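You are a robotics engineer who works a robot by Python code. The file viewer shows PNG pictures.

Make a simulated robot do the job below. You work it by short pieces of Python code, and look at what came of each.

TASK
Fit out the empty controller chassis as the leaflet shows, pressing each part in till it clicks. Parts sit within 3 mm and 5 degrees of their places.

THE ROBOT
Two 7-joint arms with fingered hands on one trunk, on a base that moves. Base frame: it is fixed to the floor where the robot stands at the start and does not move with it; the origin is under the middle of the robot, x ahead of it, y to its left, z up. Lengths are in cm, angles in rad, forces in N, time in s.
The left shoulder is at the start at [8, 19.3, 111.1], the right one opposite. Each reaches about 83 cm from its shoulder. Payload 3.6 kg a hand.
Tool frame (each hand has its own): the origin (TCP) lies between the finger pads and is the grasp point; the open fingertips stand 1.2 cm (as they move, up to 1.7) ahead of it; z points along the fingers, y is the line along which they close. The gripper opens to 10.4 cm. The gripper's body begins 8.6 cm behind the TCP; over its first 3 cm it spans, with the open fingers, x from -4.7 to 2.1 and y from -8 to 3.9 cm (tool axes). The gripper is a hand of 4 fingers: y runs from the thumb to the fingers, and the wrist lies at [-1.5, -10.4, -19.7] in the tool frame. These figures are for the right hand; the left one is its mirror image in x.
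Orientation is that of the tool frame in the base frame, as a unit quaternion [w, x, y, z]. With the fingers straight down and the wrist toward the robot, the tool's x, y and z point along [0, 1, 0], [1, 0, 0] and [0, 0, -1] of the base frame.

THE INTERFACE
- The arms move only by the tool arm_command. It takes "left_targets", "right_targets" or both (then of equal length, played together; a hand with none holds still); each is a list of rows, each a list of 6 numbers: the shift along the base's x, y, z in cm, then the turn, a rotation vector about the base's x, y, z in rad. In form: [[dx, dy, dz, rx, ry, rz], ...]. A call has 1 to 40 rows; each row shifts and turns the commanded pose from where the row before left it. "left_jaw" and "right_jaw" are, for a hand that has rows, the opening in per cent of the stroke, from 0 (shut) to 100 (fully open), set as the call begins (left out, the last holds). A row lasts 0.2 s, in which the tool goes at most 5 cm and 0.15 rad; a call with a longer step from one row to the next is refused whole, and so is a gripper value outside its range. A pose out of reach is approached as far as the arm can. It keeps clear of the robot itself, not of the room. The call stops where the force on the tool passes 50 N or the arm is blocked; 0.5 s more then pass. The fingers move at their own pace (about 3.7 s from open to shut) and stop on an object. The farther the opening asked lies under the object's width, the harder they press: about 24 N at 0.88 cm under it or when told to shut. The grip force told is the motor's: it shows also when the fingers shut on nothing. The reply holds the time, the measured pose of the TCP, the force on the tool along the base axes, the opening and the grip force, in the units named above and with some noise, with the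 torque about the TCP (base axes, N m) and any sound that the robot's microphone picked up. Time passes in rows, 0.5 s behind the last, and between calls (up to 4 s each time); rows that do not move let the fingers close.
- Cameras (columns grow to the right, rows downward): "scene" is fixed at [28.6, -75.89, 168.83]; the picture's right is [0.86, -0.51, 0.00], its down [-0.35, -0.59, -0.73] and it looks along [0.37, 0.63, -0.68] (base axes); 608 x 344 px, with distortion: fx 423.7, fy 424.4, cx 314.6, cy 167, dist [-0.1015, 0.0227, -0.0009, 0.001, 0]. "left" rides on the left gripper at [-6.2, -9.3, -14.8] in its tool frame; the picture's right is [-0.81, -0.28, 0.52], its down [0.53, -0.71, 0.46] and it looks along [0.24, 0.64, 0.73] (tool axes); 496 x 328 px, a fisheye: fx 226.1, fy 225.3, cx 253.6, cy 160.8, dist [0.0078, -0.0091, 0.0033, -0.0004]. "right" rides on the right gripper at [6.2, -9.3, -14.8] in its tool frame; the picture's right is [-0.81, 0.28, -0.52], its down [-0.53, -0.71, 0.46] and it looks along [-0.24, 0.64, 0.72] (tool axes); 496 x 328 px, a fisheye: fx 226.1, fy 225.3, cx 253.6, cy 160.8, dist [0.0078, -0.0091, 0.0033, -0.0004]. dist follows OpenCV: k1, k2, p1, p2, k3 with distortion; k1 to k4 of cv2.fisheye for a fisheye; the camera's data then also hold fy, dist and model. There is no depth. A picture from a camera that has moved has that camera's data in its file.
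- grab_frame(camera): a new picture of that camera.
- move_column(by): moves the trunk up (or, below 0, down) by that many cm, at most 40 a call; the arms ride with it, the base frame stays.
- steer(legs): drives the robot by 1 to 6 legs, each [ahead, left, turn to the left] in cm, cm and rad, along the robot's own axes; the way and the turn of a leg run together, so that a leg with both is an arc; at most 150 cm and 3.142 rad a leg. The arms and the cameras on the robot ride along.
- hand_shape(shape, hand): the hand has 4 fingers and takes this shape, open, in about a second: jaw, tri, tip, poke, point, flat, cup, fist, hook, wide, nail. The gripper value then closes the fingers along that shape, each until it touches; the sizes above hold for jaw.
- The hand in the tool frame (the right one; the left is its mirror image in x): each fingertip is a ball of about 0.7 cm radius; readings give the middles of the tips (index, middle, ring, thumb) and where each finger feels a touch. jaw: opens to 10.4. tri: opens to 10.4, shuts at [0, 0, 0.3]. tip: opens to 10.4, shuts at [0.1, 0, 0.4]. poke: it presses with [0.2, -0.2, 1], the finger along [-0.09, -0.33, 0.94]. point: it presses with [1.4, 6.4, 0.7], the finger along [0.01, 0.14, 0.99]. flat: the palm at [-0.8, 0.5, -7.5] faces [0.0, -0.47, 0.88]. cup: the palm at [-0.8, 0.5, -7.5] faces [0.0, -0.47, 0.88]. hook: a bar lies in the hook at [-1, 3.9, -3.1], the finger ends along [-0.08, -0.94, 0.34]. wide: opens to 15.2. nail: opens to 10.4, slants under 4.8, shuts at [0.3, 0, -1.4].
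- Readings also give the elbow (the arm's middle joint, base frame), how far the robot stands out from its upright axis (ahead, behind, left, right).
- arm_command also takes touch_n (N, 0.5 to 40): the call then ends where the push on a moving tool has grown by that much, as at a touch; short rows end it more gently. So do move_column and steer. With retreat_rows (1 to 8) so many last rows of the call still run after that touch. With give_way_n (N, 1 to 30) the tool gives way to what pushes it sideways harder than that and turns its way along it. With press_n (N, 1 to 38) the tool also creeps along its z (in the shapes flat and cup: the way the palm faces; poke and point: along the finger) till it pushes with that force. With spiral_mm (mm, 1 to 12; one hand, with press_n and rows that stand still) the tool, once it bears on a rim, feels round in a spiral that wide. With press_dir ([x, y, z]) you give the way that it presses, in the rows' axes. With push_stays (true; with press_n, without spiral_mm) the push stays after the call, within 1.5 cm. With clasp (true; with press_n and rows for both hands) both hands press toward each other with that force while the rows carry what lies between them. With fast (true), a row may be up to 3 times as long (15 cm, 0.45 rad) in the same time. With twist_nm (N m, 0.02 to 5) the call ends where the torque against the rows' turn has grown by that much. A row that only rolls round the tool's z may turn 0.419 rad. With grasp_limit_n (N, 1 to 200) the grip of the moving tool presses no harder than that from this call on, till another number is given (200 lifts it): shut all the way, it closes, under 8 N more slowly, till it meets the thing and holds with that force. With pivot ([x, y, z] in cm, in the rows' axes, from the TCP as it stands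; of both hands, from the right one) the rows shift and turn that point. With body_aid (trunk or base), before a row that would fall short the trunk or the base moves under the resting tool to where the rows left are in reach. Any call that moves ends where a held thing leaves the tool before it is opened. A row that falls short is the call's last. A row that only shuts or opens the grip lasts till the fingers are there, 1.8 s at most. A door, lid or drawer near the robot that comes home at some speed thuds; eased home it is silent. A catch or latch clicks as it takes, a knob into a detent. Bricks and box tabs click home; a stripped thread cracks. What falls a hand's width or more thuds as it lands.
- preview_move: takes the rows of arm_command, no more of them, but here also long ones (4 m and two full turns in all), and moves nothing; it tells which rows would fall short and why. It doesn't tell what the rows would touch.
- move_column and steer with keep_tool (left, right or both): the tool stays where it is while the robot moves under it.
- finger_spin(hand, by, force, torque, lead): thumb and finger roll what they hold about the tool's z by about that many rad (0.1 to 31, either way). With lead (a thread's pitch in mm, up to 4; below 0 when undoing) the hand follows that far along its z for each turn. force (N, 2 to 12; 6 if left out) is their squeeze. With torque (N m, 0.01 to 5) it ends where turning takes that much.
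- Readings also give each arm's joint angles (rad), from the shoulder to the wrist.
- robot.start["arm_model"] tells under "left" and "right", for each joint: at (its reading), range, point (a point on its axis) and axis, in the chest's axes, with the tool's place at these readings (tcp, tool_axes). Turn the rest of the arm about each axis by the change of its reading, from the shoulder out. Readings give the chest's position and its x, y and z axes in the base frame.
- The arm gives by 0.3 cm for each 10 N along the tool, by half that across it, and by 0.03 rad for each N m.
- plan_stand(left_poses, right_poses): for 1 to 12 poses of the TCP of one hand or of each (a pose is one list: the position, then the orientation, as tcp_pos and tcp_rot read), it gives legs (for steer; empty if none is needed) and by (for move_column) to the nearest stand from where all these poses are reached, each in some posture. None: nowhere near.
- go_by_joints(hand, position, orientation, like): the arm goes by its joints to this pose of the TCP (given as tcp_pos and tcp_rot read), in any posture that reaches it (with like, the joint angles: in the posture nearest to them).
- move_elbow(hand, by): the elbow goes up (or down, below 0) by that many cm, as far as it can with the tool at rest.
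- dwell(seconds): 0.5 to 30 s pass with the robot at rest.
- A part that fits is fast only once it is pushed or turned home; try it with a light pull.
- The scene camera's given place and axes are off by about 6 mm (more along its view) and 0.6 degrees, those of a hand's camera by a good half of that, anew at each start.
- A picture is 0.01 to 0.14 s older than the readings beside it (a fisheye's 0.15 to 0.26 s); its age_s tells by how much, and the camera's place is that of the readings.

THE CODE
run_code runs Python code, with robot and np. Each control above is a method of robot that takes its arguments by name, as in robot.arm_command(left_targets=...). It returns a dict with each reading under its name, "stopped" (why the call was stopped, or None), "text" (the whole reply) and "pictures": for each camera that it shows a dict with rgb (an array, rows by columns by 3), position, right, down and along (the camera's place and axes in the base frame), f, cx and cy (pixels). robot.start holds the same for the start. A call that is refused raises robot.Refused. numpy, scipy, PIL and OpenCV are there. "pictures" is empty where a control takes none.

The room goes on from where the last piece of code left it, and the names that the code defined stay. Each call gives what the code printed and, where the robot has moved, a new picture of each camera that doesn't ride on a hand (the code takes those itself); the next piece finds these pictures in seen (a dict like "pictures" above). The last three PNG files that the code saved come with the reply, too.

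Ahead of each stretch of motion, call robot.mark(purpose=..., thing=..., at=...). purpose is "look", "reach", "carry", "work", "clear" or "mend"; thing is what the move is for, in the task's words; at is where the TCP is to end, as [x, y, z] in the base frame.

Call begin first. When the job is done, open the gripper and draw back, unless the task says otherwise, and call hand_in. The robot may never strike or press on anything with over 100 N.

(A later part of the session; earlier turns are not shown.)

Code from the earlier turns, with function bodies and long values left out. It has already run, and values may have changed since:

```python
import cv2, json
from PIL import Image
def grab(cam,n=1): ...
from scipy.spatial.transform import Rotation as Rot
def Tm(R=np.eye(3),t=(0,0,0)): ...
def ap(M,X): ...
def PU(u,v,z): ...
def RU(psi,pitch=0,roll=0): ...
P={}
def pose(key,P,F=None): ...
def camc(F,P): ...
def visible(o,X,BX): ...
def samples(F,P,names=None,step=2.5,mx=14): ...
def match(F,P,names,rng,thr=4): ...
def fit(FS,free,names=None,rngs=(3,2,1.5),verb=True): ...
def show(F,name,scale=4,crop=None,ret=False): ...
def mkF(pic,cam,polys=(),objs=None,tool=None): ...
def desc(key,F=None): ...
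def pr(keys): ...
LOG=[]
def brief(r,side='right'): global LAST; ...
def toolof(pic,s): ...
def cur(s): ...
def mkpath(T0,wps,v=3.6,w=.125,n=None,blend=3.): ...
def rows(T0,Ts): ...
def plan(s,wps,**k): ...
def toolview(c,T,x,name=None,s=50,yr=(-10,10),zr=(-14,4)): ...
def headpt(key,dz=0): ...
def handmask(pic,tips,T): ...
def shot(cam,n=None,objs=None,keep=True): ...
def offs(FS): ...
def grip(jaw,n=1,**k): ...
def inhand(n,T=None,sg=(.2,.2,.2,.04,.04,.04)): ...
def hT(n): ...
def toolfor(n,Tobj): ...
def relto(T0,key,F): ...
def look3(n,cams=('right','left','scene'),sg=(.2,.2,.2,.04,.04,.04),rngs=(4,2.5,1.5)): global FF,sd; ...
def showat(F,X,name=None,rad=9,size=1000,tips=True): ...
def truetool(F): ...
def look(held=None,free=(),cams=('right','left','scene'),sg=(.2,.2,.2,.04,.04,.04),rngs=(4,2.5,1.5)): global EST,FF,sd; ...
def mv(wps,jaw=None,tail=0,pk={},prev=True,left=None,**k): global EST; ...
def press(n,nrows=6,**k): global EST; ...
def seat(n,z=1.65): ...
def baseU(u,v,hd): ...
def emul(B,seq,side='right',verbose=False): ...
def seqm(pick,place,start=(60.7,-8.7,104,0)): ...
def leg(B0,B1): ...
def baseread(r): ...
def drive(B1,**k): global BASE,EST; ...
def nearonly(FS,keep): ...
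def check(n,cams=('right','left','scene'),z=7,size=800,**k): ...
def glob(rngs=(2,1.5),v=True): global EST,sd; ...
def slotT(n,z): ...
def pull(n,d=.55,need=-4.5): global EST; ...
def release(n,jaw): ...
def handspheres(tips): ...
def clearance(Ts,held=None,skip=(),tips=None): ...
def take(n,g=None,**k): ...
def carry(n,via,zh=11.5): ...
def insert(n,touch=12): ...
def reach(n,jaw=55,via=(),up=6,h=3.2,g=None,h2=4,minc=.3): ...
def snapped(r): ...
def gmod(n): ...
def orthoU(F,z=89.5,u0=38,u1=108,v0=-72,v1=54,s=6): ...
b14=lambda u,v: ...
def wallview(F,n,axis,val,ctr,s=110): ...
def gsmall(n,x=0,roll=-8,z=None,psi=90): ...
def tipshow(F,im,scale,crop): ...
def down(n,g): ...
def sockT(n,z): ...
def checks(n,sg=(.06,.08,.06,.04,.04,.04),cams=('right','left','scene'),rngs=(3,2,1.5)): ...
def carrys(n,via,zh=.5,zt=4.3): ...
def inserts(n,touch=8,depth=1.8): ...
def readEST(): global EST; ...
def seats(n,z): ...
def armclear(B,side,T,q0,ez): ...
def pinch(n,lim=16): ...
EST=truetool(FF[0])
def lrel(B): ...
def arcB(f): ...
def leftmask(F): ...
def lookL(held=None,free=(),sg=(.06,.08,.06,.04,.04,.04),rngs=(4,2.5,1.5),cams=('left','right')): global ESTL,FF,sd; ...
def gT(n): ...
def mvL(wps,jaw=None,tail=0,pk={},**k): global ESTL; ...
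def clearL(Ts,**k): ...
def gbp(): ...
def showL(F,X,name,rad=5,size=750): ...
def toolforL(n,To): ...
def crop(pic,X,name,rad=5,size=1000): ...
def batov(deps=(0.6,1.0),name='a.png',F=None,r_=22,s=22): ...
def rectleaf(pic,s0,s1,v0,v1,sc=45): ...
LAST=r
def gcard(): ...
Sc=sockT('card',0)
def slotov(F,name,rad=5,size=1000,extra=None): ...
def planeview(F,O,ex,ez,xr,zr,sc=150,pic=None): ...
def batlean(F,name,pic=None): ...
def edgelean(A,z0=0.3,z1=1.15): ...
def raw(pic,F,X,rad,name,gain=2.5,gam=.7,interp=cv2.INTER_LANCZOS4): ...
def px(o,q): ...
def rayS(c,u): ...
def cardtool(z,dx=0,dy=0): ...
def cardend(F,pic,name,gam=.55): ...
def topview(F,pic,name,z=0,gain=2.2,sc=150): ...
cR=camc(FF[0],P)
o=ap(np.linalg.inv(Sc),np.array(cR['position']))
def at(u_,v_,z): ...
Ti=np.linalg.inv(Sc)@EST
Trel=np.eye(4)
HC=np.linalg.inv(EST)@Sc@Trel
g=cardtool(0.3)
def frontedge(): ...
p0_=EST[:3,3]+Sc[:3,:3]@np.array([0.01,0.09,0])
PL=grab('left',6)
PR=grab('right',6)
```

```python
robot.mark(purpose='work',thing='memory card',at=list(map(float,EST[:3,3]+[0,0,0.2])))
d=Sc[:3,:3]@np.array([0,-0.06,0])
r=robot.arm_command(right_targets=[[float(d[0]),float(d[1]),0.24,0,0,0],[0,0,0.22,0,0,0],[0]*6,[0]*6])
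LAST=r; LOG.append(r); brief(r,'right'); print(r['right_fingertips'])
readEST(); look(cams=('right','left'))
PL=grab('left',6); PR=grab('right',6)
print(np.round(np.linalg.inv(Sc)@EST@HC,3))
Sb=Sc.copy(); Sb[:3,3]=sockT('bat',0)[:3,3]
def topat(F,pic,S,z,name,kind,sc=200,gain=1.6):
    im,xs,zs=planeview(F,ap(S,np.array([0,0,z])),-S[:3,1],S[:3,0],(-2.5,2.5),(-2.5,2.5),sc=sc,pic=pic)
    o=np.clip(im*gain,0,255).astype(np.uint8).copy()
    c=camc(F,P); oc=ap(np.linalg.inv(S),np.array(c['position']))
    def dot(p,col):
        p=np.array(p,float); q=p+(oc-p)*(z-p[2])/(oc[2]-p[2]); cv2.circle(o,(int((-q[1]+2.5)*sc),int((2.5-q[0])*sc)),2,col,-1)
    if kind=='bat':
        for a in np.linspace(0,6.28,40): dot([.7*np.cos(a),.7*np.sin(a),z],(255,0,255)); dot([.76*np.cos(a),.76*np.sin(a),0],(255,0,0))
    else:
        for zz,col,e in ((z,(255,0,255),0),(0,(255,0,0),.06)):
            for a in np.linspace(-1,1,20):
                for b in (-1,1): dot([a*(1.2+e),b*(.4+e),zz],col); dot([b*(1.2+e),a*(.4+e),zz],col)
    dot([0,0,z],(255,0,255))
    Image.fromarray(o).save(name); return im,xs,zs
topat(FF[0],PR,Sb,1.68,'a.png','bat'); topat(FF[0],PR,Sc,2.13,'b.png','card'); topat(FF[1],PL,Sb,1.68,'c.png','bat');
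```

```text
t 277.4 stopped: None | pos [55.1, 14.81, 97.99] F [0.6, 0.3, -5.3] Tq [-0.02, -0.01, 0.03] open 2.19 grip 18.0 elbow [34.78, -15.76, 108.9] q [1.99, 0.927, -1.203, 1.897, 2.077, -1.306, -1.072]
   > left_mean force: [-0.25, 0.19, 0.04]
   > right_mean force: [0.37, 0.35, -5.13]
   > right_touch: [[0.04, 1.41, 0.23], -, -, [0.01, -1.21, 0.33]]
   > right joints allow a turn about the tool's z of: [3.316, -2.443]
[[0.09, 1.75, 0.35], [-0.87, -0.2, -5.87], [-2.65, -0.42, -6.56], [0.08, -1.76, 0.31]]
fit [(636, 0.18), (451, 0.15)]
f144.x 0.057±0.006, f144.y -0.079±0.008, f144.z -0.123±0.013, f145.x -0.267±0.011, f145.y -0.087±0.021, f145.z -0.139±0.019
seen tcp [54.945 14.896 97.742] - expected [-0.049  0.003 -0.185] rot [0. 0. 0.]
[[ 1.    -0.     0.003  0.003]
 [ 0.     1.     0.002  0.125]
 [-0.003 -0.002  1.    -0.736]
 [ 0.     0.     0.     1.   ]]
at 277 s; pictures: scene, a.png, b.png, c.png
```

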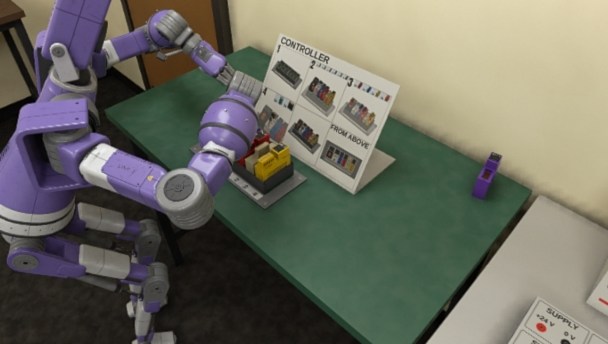

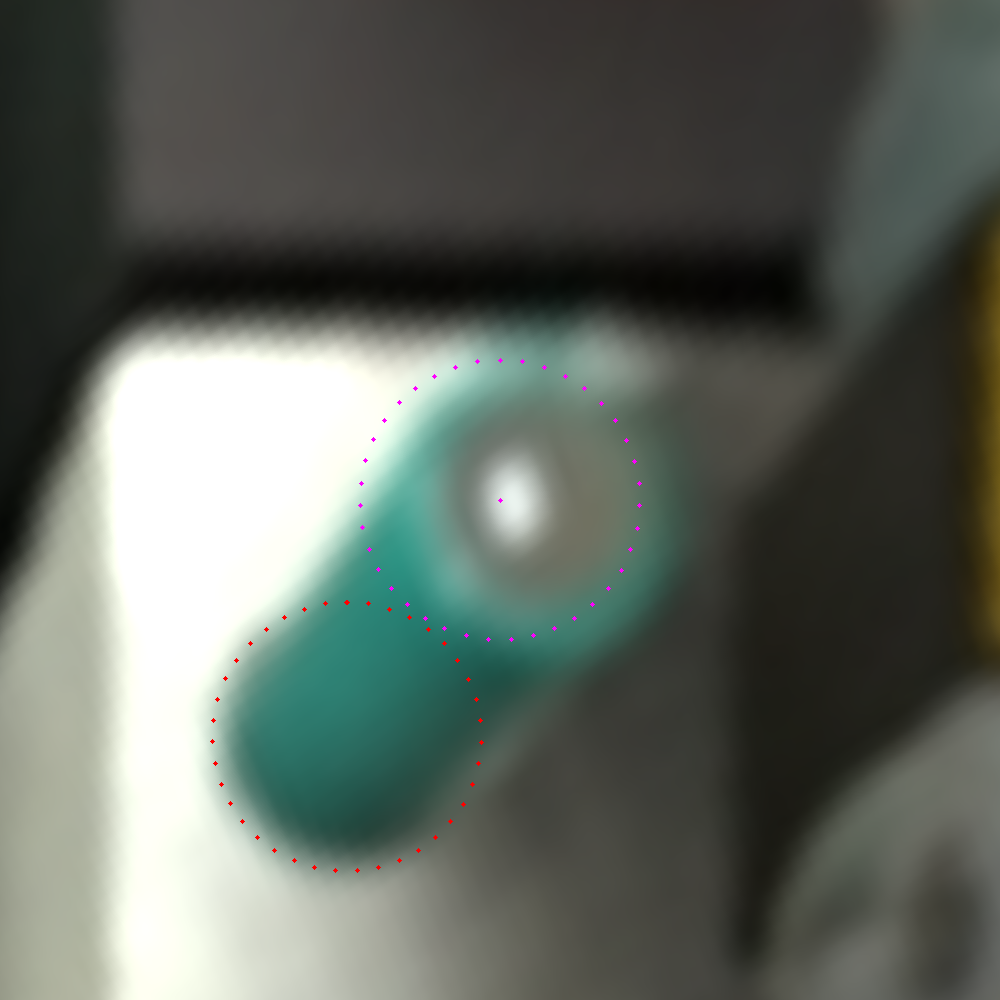

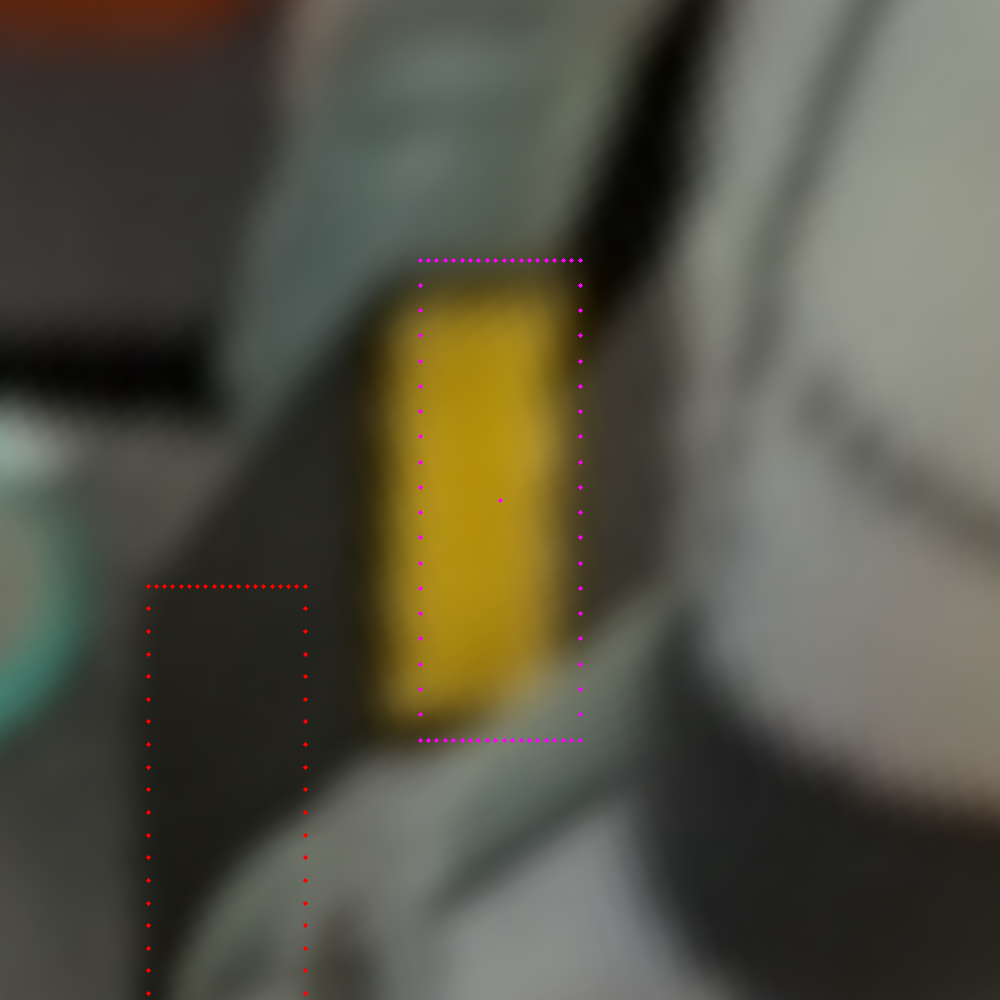

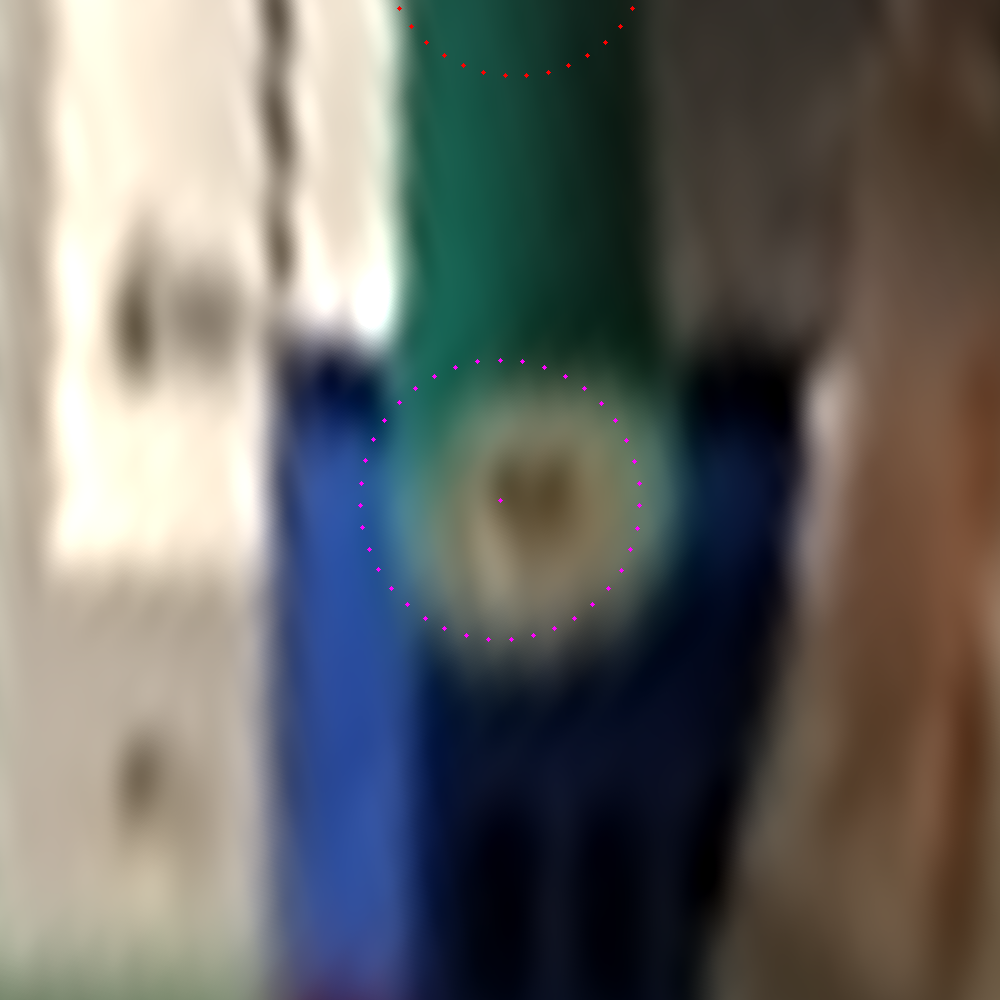

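```python
d=Sc[:3,:3]@np.array([0,-0.1,0])
r=robot.arm_command(right_targets=[[float(d[0]),float(d[1]),-0.36,0,0,0]])
LAST=r; LOG.append(r); brief(r,'right')
readEST(); look(cams=('right','left'))
R_=EST[:3,:3]; pb_=ap(Sb,np.array([0,-0.15,1.27]))-R_@np.array([0.08,-0.08,0.3]); print(pb_)
seats('card',-0.87)
robot.mark(purpose='clear',thing='memory card',at=list(map(float,EST[:3,3])))
r=robot.arm_command(right_targets=[[0]*6]*3,right_jaw=33)
LAST=r; LOG.append(r); brief(r,'right'); print(r['right_fingertips'])
if r['right_opening']>2.9 and np.linalg.norm(r['right_force'])<2.5:
    readEST(); look(cams=('right','left'))
    robot.mark(purpose='mend',thing='battery',at=list(map(float,pb_)))
    mv([(pb_,None)],pk=dict(v=0.5),tail=2,touch_n=3)
    look(cams=('right','left'))
    PL=grab('left',6); PR=grab('right',6)
    topat(FF[0],PR,Sb,1.68,'a.png','bat'); topat(FF[1],PL,Sc,2.13,'b.png','card')
    HC=np.linalg.inv(EST)@Sc@Tm(np.eye(3),[0,0,-.87]) if False else HC
    im,xs,zs=planeview(FF[1],ap(Sc,np.array([1.2,0,0])),Sc[:3,1],np.array([0,0,1.]),(-2.5,4),(-1.5,4.5),pic=PL)
    o=np.clip(270*(np.clip(im,0,255)/255)**.7,0,255).astype(np.uint8).copy()
    for x in (-.4,.4):
        for z in np.arange(0,2.14,.1065): cv2.circle(o,(int((x+2.5)*150),int((4.5-z)*150)),1,(255,0,0),-1)
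    Image.fromarray(o).save('c.png')
    Ti=np.linalg.inv(Sb)@EST
    for i in (0,3): print('tip',np.round(ap(Ti,np.array(LAST['right_fingertips'][i])),2))
```

```text
t 278.5 stopped: None | pos [55.18, 14.81, 97.83] F [0.2, -0.3, 2.8] Tq [0.0, 0.02, -0.02] open 2.17 grip 17.7 elbow [35.36, -15.64, 109.21] q [1.986, 0.925, -1.201, 1.894, 2.075, -1.304, -1.073]
   > right_touch: [[-0.04, 1.43, 0.29], -, -, [-0.07, -1.19, 0.26]]
   > right joints allow a turn about the tool's z of: [3.316, -2.443]
fit [(630, 0.2), (470, 0.15)]
f146.x -0.052±0.006, f146.y 0.114±0.008, f146.z -0.095±0.013, f147.x -0.267±0.011, f147.y -0.099±0.020, f147.z -0.136±0.018
seen tcp [55.049 14.918 97.713] - expected [-0.091  0.111 -0.106] rot [ 0. -0. -0.]
[52.643 14.361 97.571]
t 280.4 stopped: None | pos [55.07, 15.12, 97.75] F [-1.8, 7.2, 0.4] Tq [-0.1, -0.04, 0.0] open 3.38 grip 0.0 elbow [35.36, -15.64, 109.21] q [1.984, 0.923, -1.204, 1.901, 2.072, -1.299, -1.068]
   > left_mean force: [-0.07, -0.01, -0.08]
   > right_mean force: [-0.65, 2.85, 1.31]
   > right_touch: [-, -, -, [-0.05, -3.5, -0.81]]
   > right joints allow a turn about the tool's z of: [3.316, -2.443]
[[-0.04, 2.41, 0.43], [-0.81, -0.4, -4.9], [-2.5, -0.69, -5.58], [0.07, -2.32, 0.32]]
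at 280 s; pictures: scene
```

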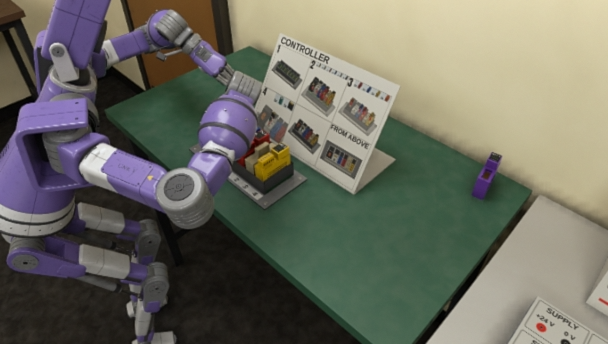

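```python
robot.mark(purpose='clear',thing='memory card',at=list(map(float,EST[:3,3]+Sc[:3,:3]@np.array([0.3,1.5,1.6]))))
rs=[Sc[:3,:3]@np.array(x) for x in ([0.25,0,0.25],[0.05,0.1,0.6],[0,0.5,0.55],[0,0.9,0.2])]
r=robot.arm_command(right_targets=[[*map(float,x),0,0,0] for x in rs]+[[0]*6])
LAST=r; LOG.append(r); brief(r,'right'); print(r['right_fingertips'])
readEST(); look(cams=('right','left'),free=('bp',))
print('bp',np.round(np.degrees(Rot.from_matrix(pose('ch',P,None)[:3,:3].T@pose('bpS',P,None)[:3,:3]).as_rotvec()),1), (np.linalg.inv(sockT('bp',0))@pose('bpS',P,None))[:3,3])
PL=grab('left',6); PR=grab('right',6)
showat(FF[0],ap(Sc,np.array([-2,1,1])),'a.png',rad=6)
showat(FF[1],ap(Sc,np.array([-2,1,1])),'b.png',rad=6)
def cardside(name):
    im,xs,zs=planeview(FF[1],ap(Sc,np.array([1.2,0,0])),Sc[:3,1],np.array([0,0,1.]),(-2.5,4),(-1.5,4.5),pic=PL)
    o=np.clip(270*(np.clip(im,0,255)/255)**.7,0,255).astype(np.uint8).copy()
    for x in (-.4,.4):
        for z in np.arange(0,2.14,.1065): cv2.circle(o,(int((x+2.5)*150),int((4.5-z)*150)),1,(255,0,0),-1)
    Image.fromarray(o).save(name)
cardside('c.png')
```

```text
t 282.5 stopped: None | pos [53.64, 14.7, 99.33] F [0.2, 0.0, 0.5] Tq [-0.02, -0.01, 0.02] open 3.48 grip 0.1 elbow [34.25, -16.33, 109.3] q [2.004, 0.955, -1.173, 1.948, 2.098, -1.318, -1.03]
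   > right joints allow a turn about the tool's z of: [1.571, -2.443]
[[-0.04, 2.41, 0.43], [-0.81, -0.4, -4.9], [-2.5, -0.69, -5.58], [-0.02, -2.61, 0.28]]
fit [(605, 0.14), (529, 0.15)]
bpS.x -0.003±0.052, bpS.y -0.026±0.042, bpS.z 0.065±0.040, bpS.a -0.013±0.014, bpS.b -0.013±0.013, bpS.c -0.014±0.009, f148.x -0.009±0.007, f148.y 0.085±0.009, f148.z -0.267±0.016, f149.x -0.260±0.011, f149.y -0.083±0.021, f149.z -0.128±0.019
seen tcp [53.533 14.805 99.153] - expected [-0.058  0.095 -0.222] rot [ 0. -0. -0.]
bp [-0.7 -0.7 -0.6] [-0.003 -0.026 -0.615]
at 283 s; pictures: scene, a.png, b.png, c.png
```

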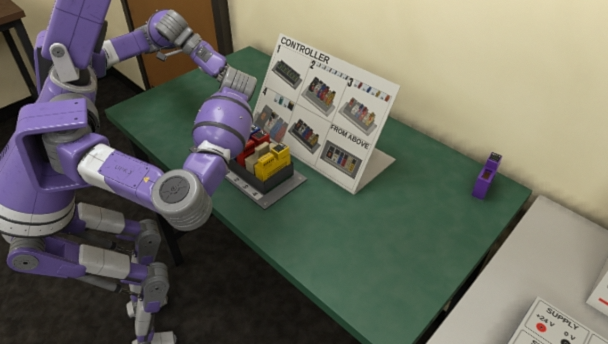

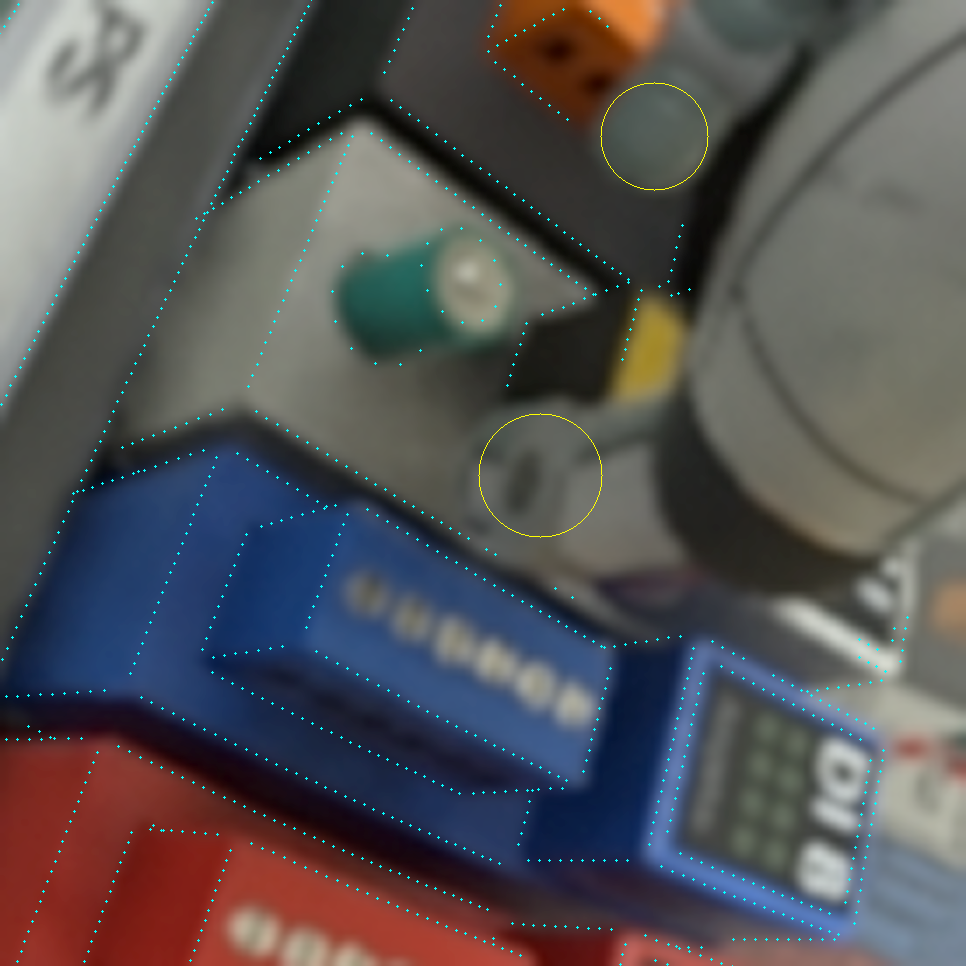

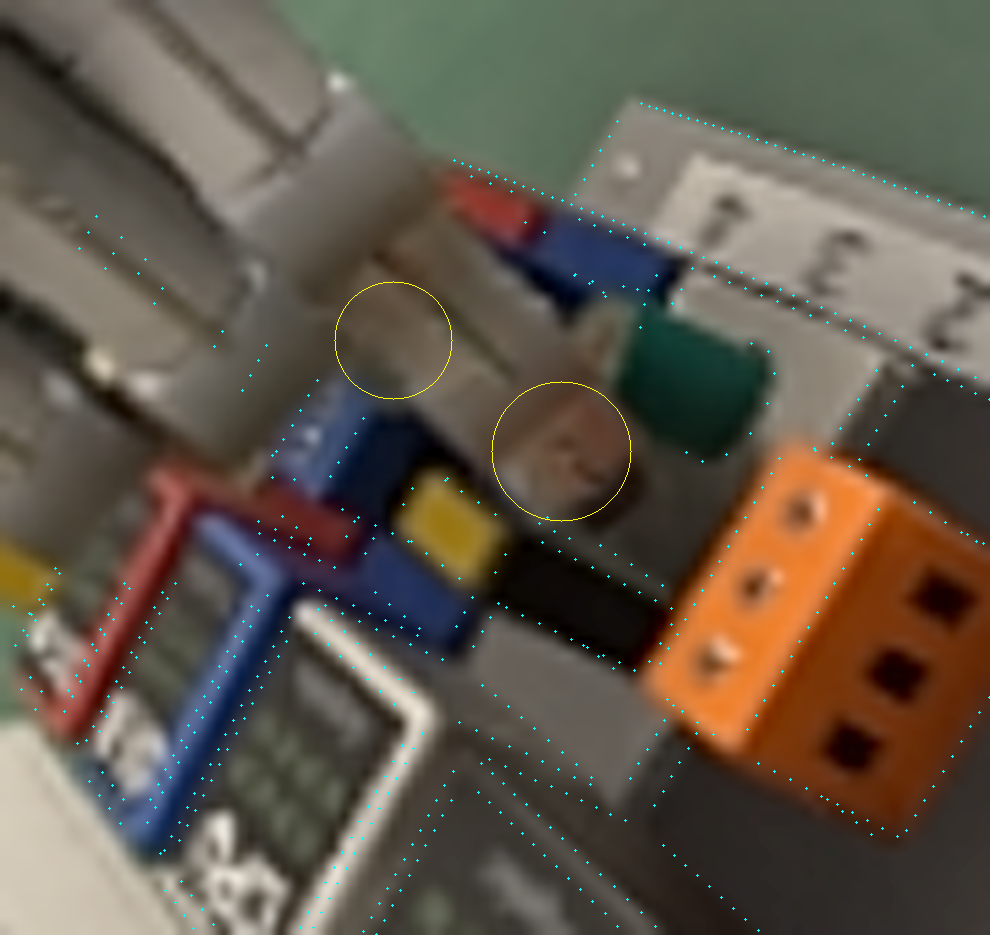

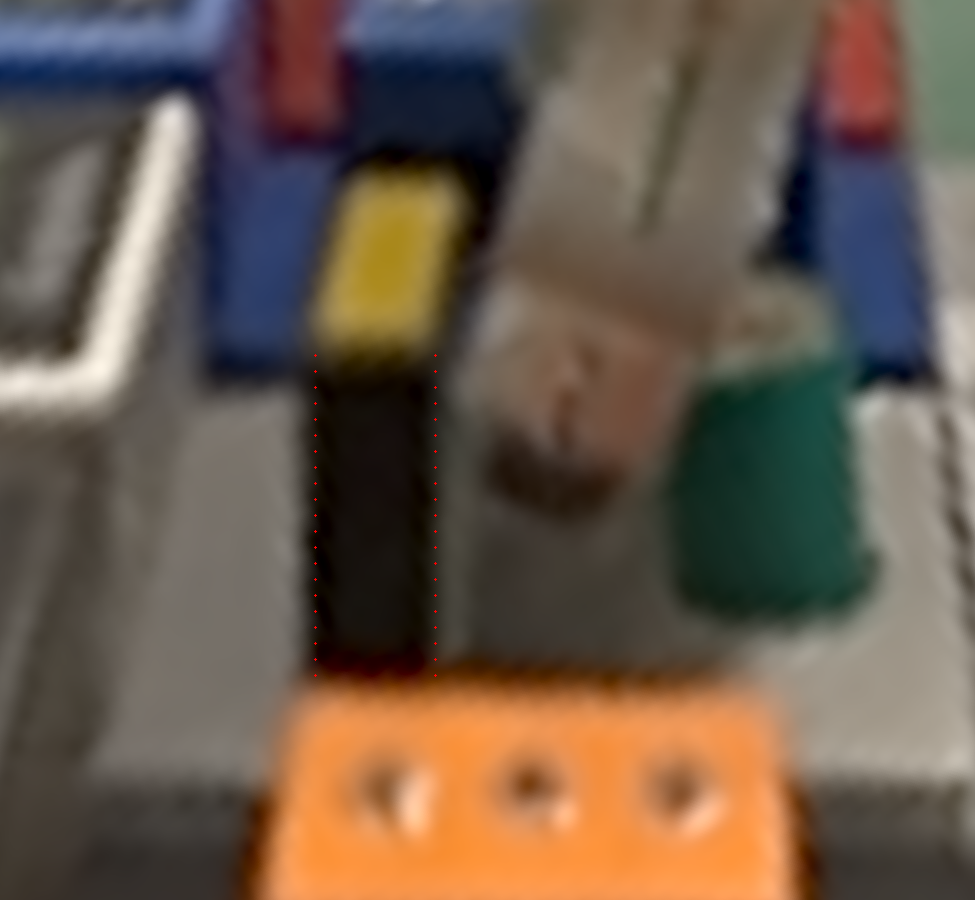

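```python
R_=EST[:3,:3]; pb_=ap(Sb,np.array([0,-0.13,1.22]))-R_@np.array([0.1,-0.1,0.3]); print(pb_)
robot.mark(purpose='mend',thing='battery',at=list(map(float,pb_)))
mv([(pb_+[0,0,1.3],None),(pb_,None)],jaw=20,pk=dict(v=0.5,blend=0.4),tail=2,touch_n=4)
look(cams=('right','left'))
PL=grab('left',6); PR=grab('right',6)
topat(FF[0],PR,Sb,1.68,'a.png','bat')
def tipsb():
    Ti=np.linalg.inv(Sb)@EST
    for i in (0,3): print('tip',np.round(ap(Ti,np.array(LAST['right_fingertips'][i])),2), 'touch', None if not LAST.get('right_touch') or LAST['right_touch'][i] is None else np.round(ap(Ti,np.array(LAST['right_touch'][i])),2))
tipsb()
```

```text
[52.638 14.38  97.526]
t 284.5 stopped: None | pos [52.76, 14.51, 97.72] F [0.7, 0.3, -0.9] Tq [-0.02, 0.03, -0.02] open 2.2 grip 0.0 elbow [33.25, -16.9, 108.93] q [1.963, 0.991, -1.175, 1.991, 2.082, -1.292, -1.044]
   > left_mean force: [0.03, -0.01, -0.16]
   > right_mean force: [-0.07, 0.06, -0.27]
   > right joints allow a turn about the tool's z of: [1.396, -2.618]
   rows 9 read [52.726 14.456 97.81 ] err [0.088 0.076 0.284] rot err [ 0.002 -0.     0.   ]
fit [(553, 0.18), (519, 0.15)]
f150.x -0.050±0.009, f150.y -0.027±0.009, f150.z -0.175±0.017, f151.x -0.261±0.012, f151.y -0.097±0.020, f151.z -0.134±0.018
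seen tcp [52.642 14.376 97.725] - expected [ 0.003 -0.005  0.199] rot [ 0.002 -0.     0.   ]
tip [ 1.77 -0.28  1.49] touch None
tip [-1.72 -0.24  1.38] touch None
at 285 s; pictures: scene, a.png
```

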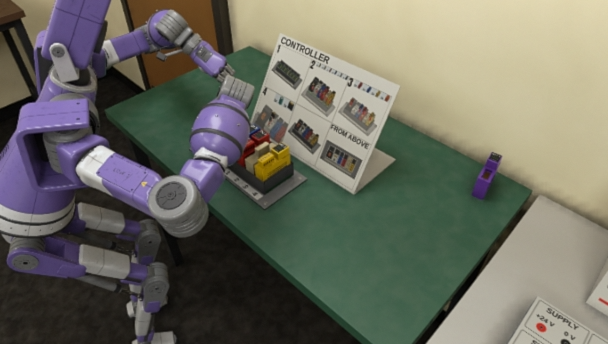

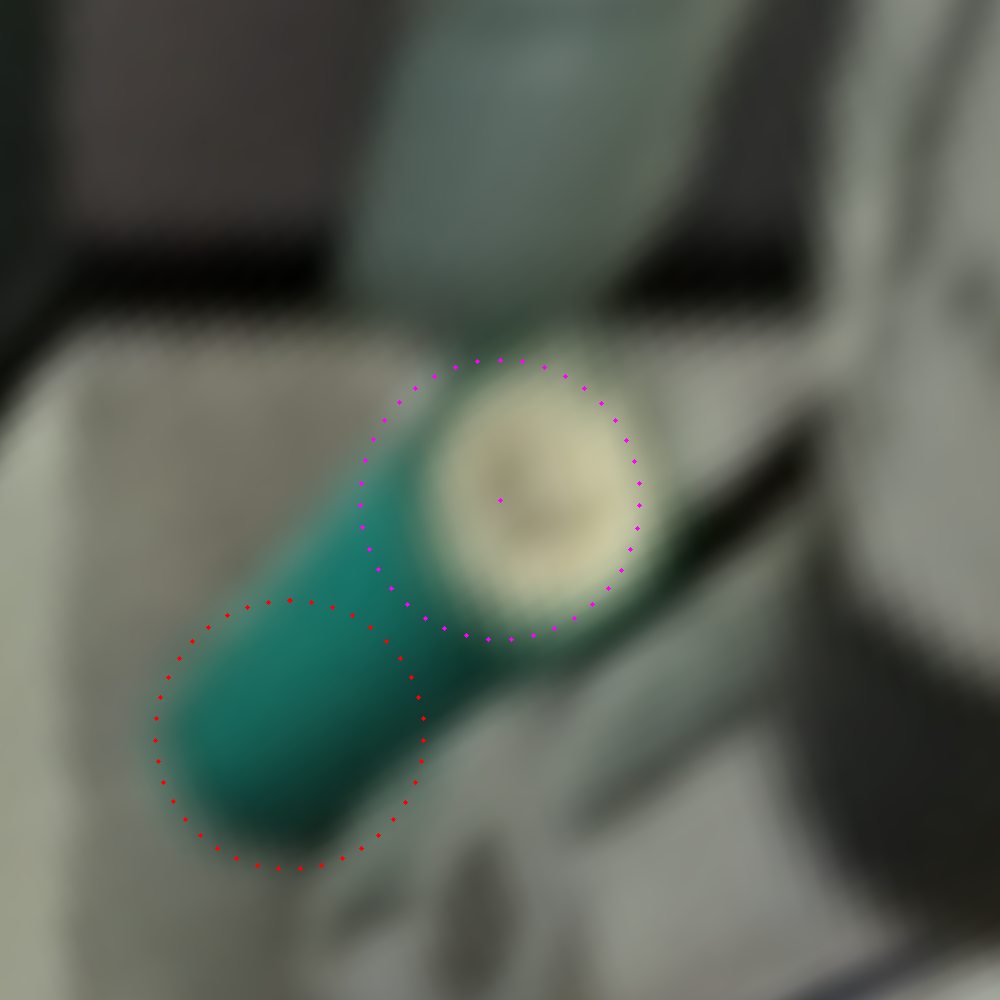

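```python
robot.mark(purpose='mend',thing='battery',at=list(map(float,pb_+Sc[:3,:3]@np.array([0,0.2,0]))))
d=Sc[:3,:3]@np.array([0,0.12,0])
r=robot.arm_command(right_targets=[[0,0,-0.18,0,0,0]]+[[0]*6]*5+[[float(d[0]),float(d[1]),-0.04,0,0,0]]*2+[[0]*6]*2,right_jaw=0,grasp_limit_n=18)
LAST=r; LOG.append(r); brief(r,'right'); print(r['right_fingertips'])
readEST(); look(cams=('right','left'))
PL=grab('left',6); PR=grab('right',6)
topat(FF[0],PR,Sb,1.68,'a.png','bat'); tipsb()
```

```text
t 286.7 stopped: None | pos [52.64, 14.22, 97.63] F [1.6, 1.1, 2.7] Tq [0.02, -0.02, 0.0] open 0.96 grip 17.8 elbow [33.42, -16.93, 109.04] q [1.955, 0.998, -1.175, 1.998, 2.079, -1.286, -1.047]
   > left_mean force: [0.41, 0.45, -0.37]
   > right_mean force: [1.07, 1.42, 2.23]
   > right_touch: [[-0.01, 0.64, 0.34], -, -, [-0.1, -0.71, 0.27]]
   > right joints allow a turn about the tool's z of: [1.222, -2.618]
[[0.06, 1.05, 0.41], [-0.79, -0.29, -5.83], [-2.5, -0.44, -6.46], [-0.17, -1.22, 0.18]]
fit [(546, 0.15), (517, 0.15)]
f152.x -0.134±0.010, f152.y -0.095±0.009, f152.z -0.085±0.017, f153.x -0.262±0.012, f153.y -0.090±0.020, f153.z -0.121±0.018
seen tcp [52.523 14.339 97.446] - expected [-0.126  0.012 -0.135] rot [-0. -0. -0.]
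tip [ 1.15 -0.08  1.11] touch [ 0.73 -0.13  1.17]
tip [-1.14 -0.23  1.24] touch [-0.62 -0.19  1.17]
at 287 s; pictures: scene, a.png
```

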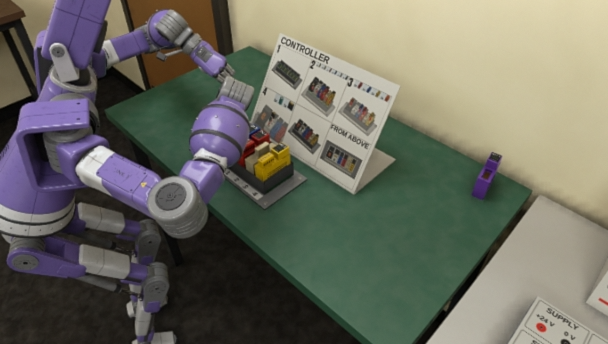

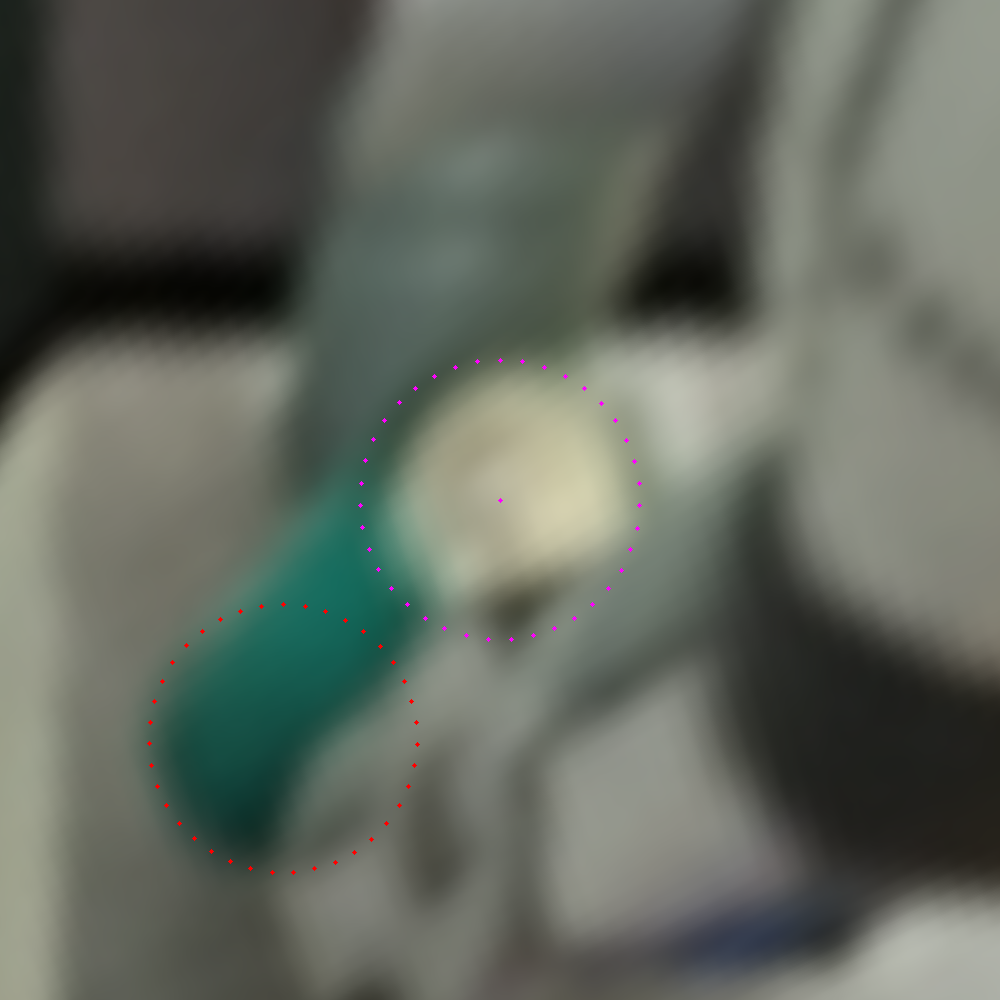

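```python
d=Sc[:3,:3]@np.array([0,0.07,0])
r=robot.arm_command(right_targets=[[float(d[0]),float(d[1]),0,0,0,0]])
robot.mark(purpose='clear',thing='battery',at=list(map(float,EST[:3,3])))
r=robot.arm_command(right_targets=[[0]*6]*3,right_jaw=18)
LAST=r; LOG.append(r); brief(r,'right'); print(r['right_fingertips'])
readEST(); look(cams=('right','left'))
PL=grab('left',6); PR=grab('right',6)
topat(FF[0],PR,Sb,1.68,'a.png','bat'); tipsb()
```

```text
t 289.6 stopped: None | pos [52.53, 14.26, 97.59] F [0.3, -0.1, -0.3] Tq [-0.01, 0.02, 0.02] open 1.84 grip 0.0 elbow [33.17, -16.59, 108.6] q [1.957, 0.993, -1.176, 1.993, 2.082, -1.295, -1.042]
   > left_mean force: [0.01, -0.08, 0.11]
   > right_mean force: [0.76, 0.32, 0.79]
   > right joints allow a turn about the tool's z of: [1.222, -2.618]
[[0.29, 1.59, 0.45], [-0.81, -0.19, -5.86], [-2.54, -0.35, -6.58], [0.03, -1.77, 0.22]]
fit [(534, 0.17), (534, 0.15)]
f154.x -0.036±0.010, f154.y -0.004±0.009, f154.z -0.112±0.018, f155.x -0.261±0.012, f155.y -0.090±0.020, f155.z -0.127±0.018
seen tcp [52.423 14.279 97.46 ] - expected [-0.072  0.008 -0.121] rot [0. 0. 0.]
tip [1.66 0.24 1.07] touch None
tip [-1.71  0.08  1.14] touch None
at 290 s; pictures: scene, a.png
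```

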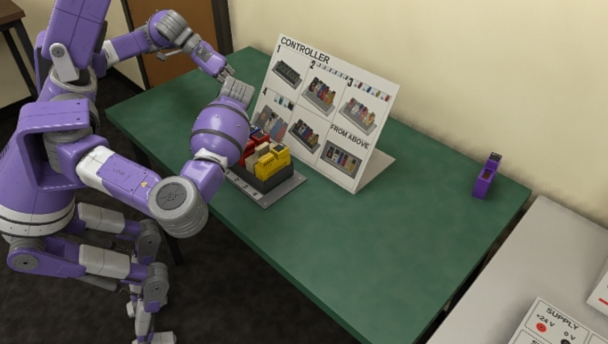

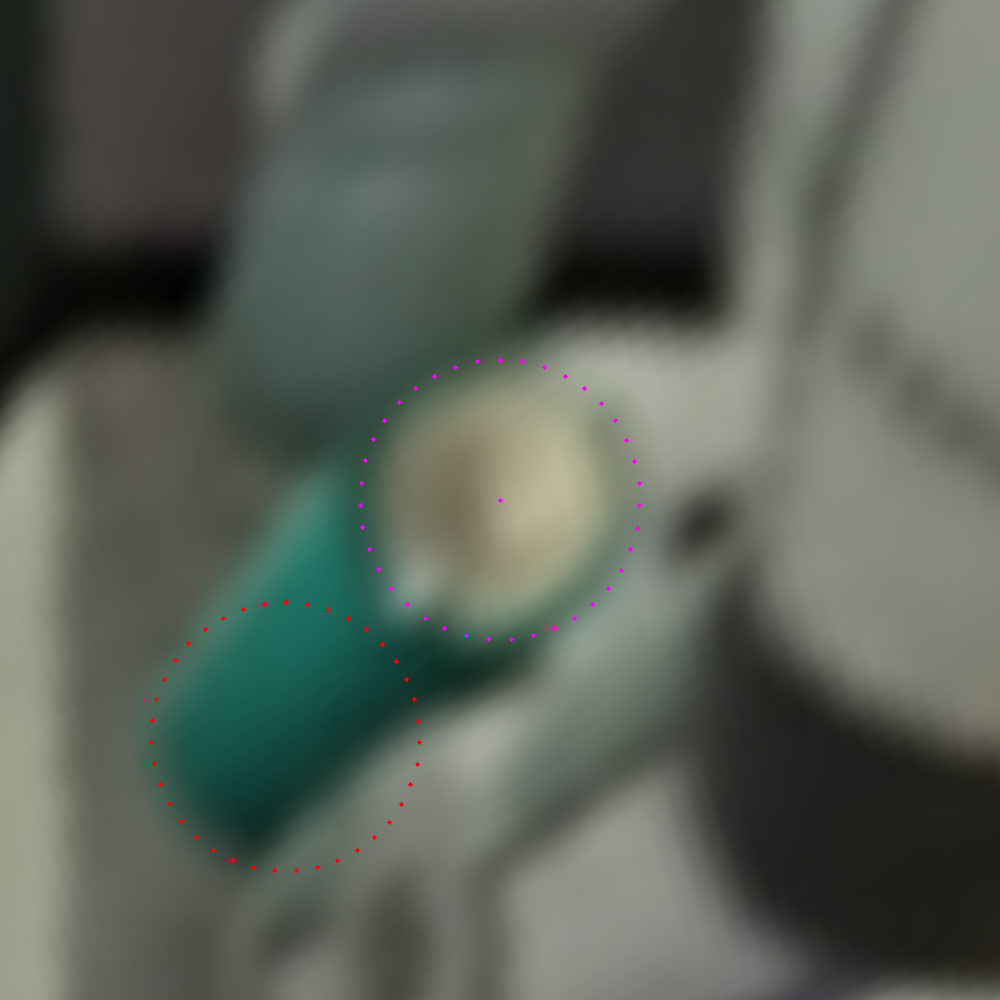

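```python
pe=PU(50,-8,106)
robot.mark(purpose='clear',thing='controller chassis',at=list(map(float,pe)))
wps=[(EST[:3,3]+[0,0,4.5],None),(pe,RU(62,3,-8))]
Ts=mkpath(EST,wps,v=2.5,blend=2); print(len(Ts),clearance(Ts[1:]))
mv(wps,pk=dict(v=2.5,blend=2),tail=2)
look(cams=('right','left'))
PL=grab('left',8); PR=grab('right',8)
A=batlean(FF[1],'a.png',PL); edgelean(A)
Image.fromarray(cv2.resize(np.clip(PR['rgbf'],0,255).astype(np.uint8),None,fx=2.6,fy=2.6,interpolation=cv2.INTER_CUBIC)).save('b.png')
Image.fromarray(cv2.resize(np.clip(PL['rgbf'][:200,200:460],0,255).astype(np.uint8),None,fx=5,fy=5,interpolation=cv2.INTER_CUBIC)).save('c.png')
```

```text
9 {'bat': (1.5, 0, 17), 'bp': (1.7, 0, 20), 'card': (2.2, 0, 20), 'op': (2.7, 0, 17), 'cpu': (2.9, 0, 17)}
t 291.9 stopped: None | pos [50.26, 5.82, 106.11] F [-0.6, 0.0, -0.2] Tq [-0.01, -0.01, -0.02] open 1.69 grip 0.1 elbow [25.22, -20.3, 111.98] q [2.098, 1.264, -1.038, 2.065, 2.108, -1.358, -0.635]
   > left_mean force: [-0.24, 0.16, -0.2]
   > right_mean force: [0.18, 0.34, -0.17]
   > right joints allow a turn about the tool's z of: [1.396, -2.618]
   rows 11 read [ 50.227   5.832 106.093] err [-0.063 -0.084  0.093] rot err [ 0.002 -0.008  0.002]
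fit [(590, 0.14), (684, 0.15)]
f156.x 0.108±0.013, f156.y 0.124±0.010, f156.z -0.190±0.020, f157.x -0.273±0.010, f157.y -0.085±0.018, f157.z -0.118±0.014
seen tcp [ 50.301   5.969 105.886] - expected [ 0.012  0.052 -0.114] rot [ 0.002 -0.008  0.002]
elev 31.031896564570307
lateral dir (uv) [-1.    0.01]
slopes deg [1.7, 1.7] x at z0 [-0.69, 0.707] mid at .75 0.031
at 292 s; pictures: scene, a.png, b.png, c.png
```

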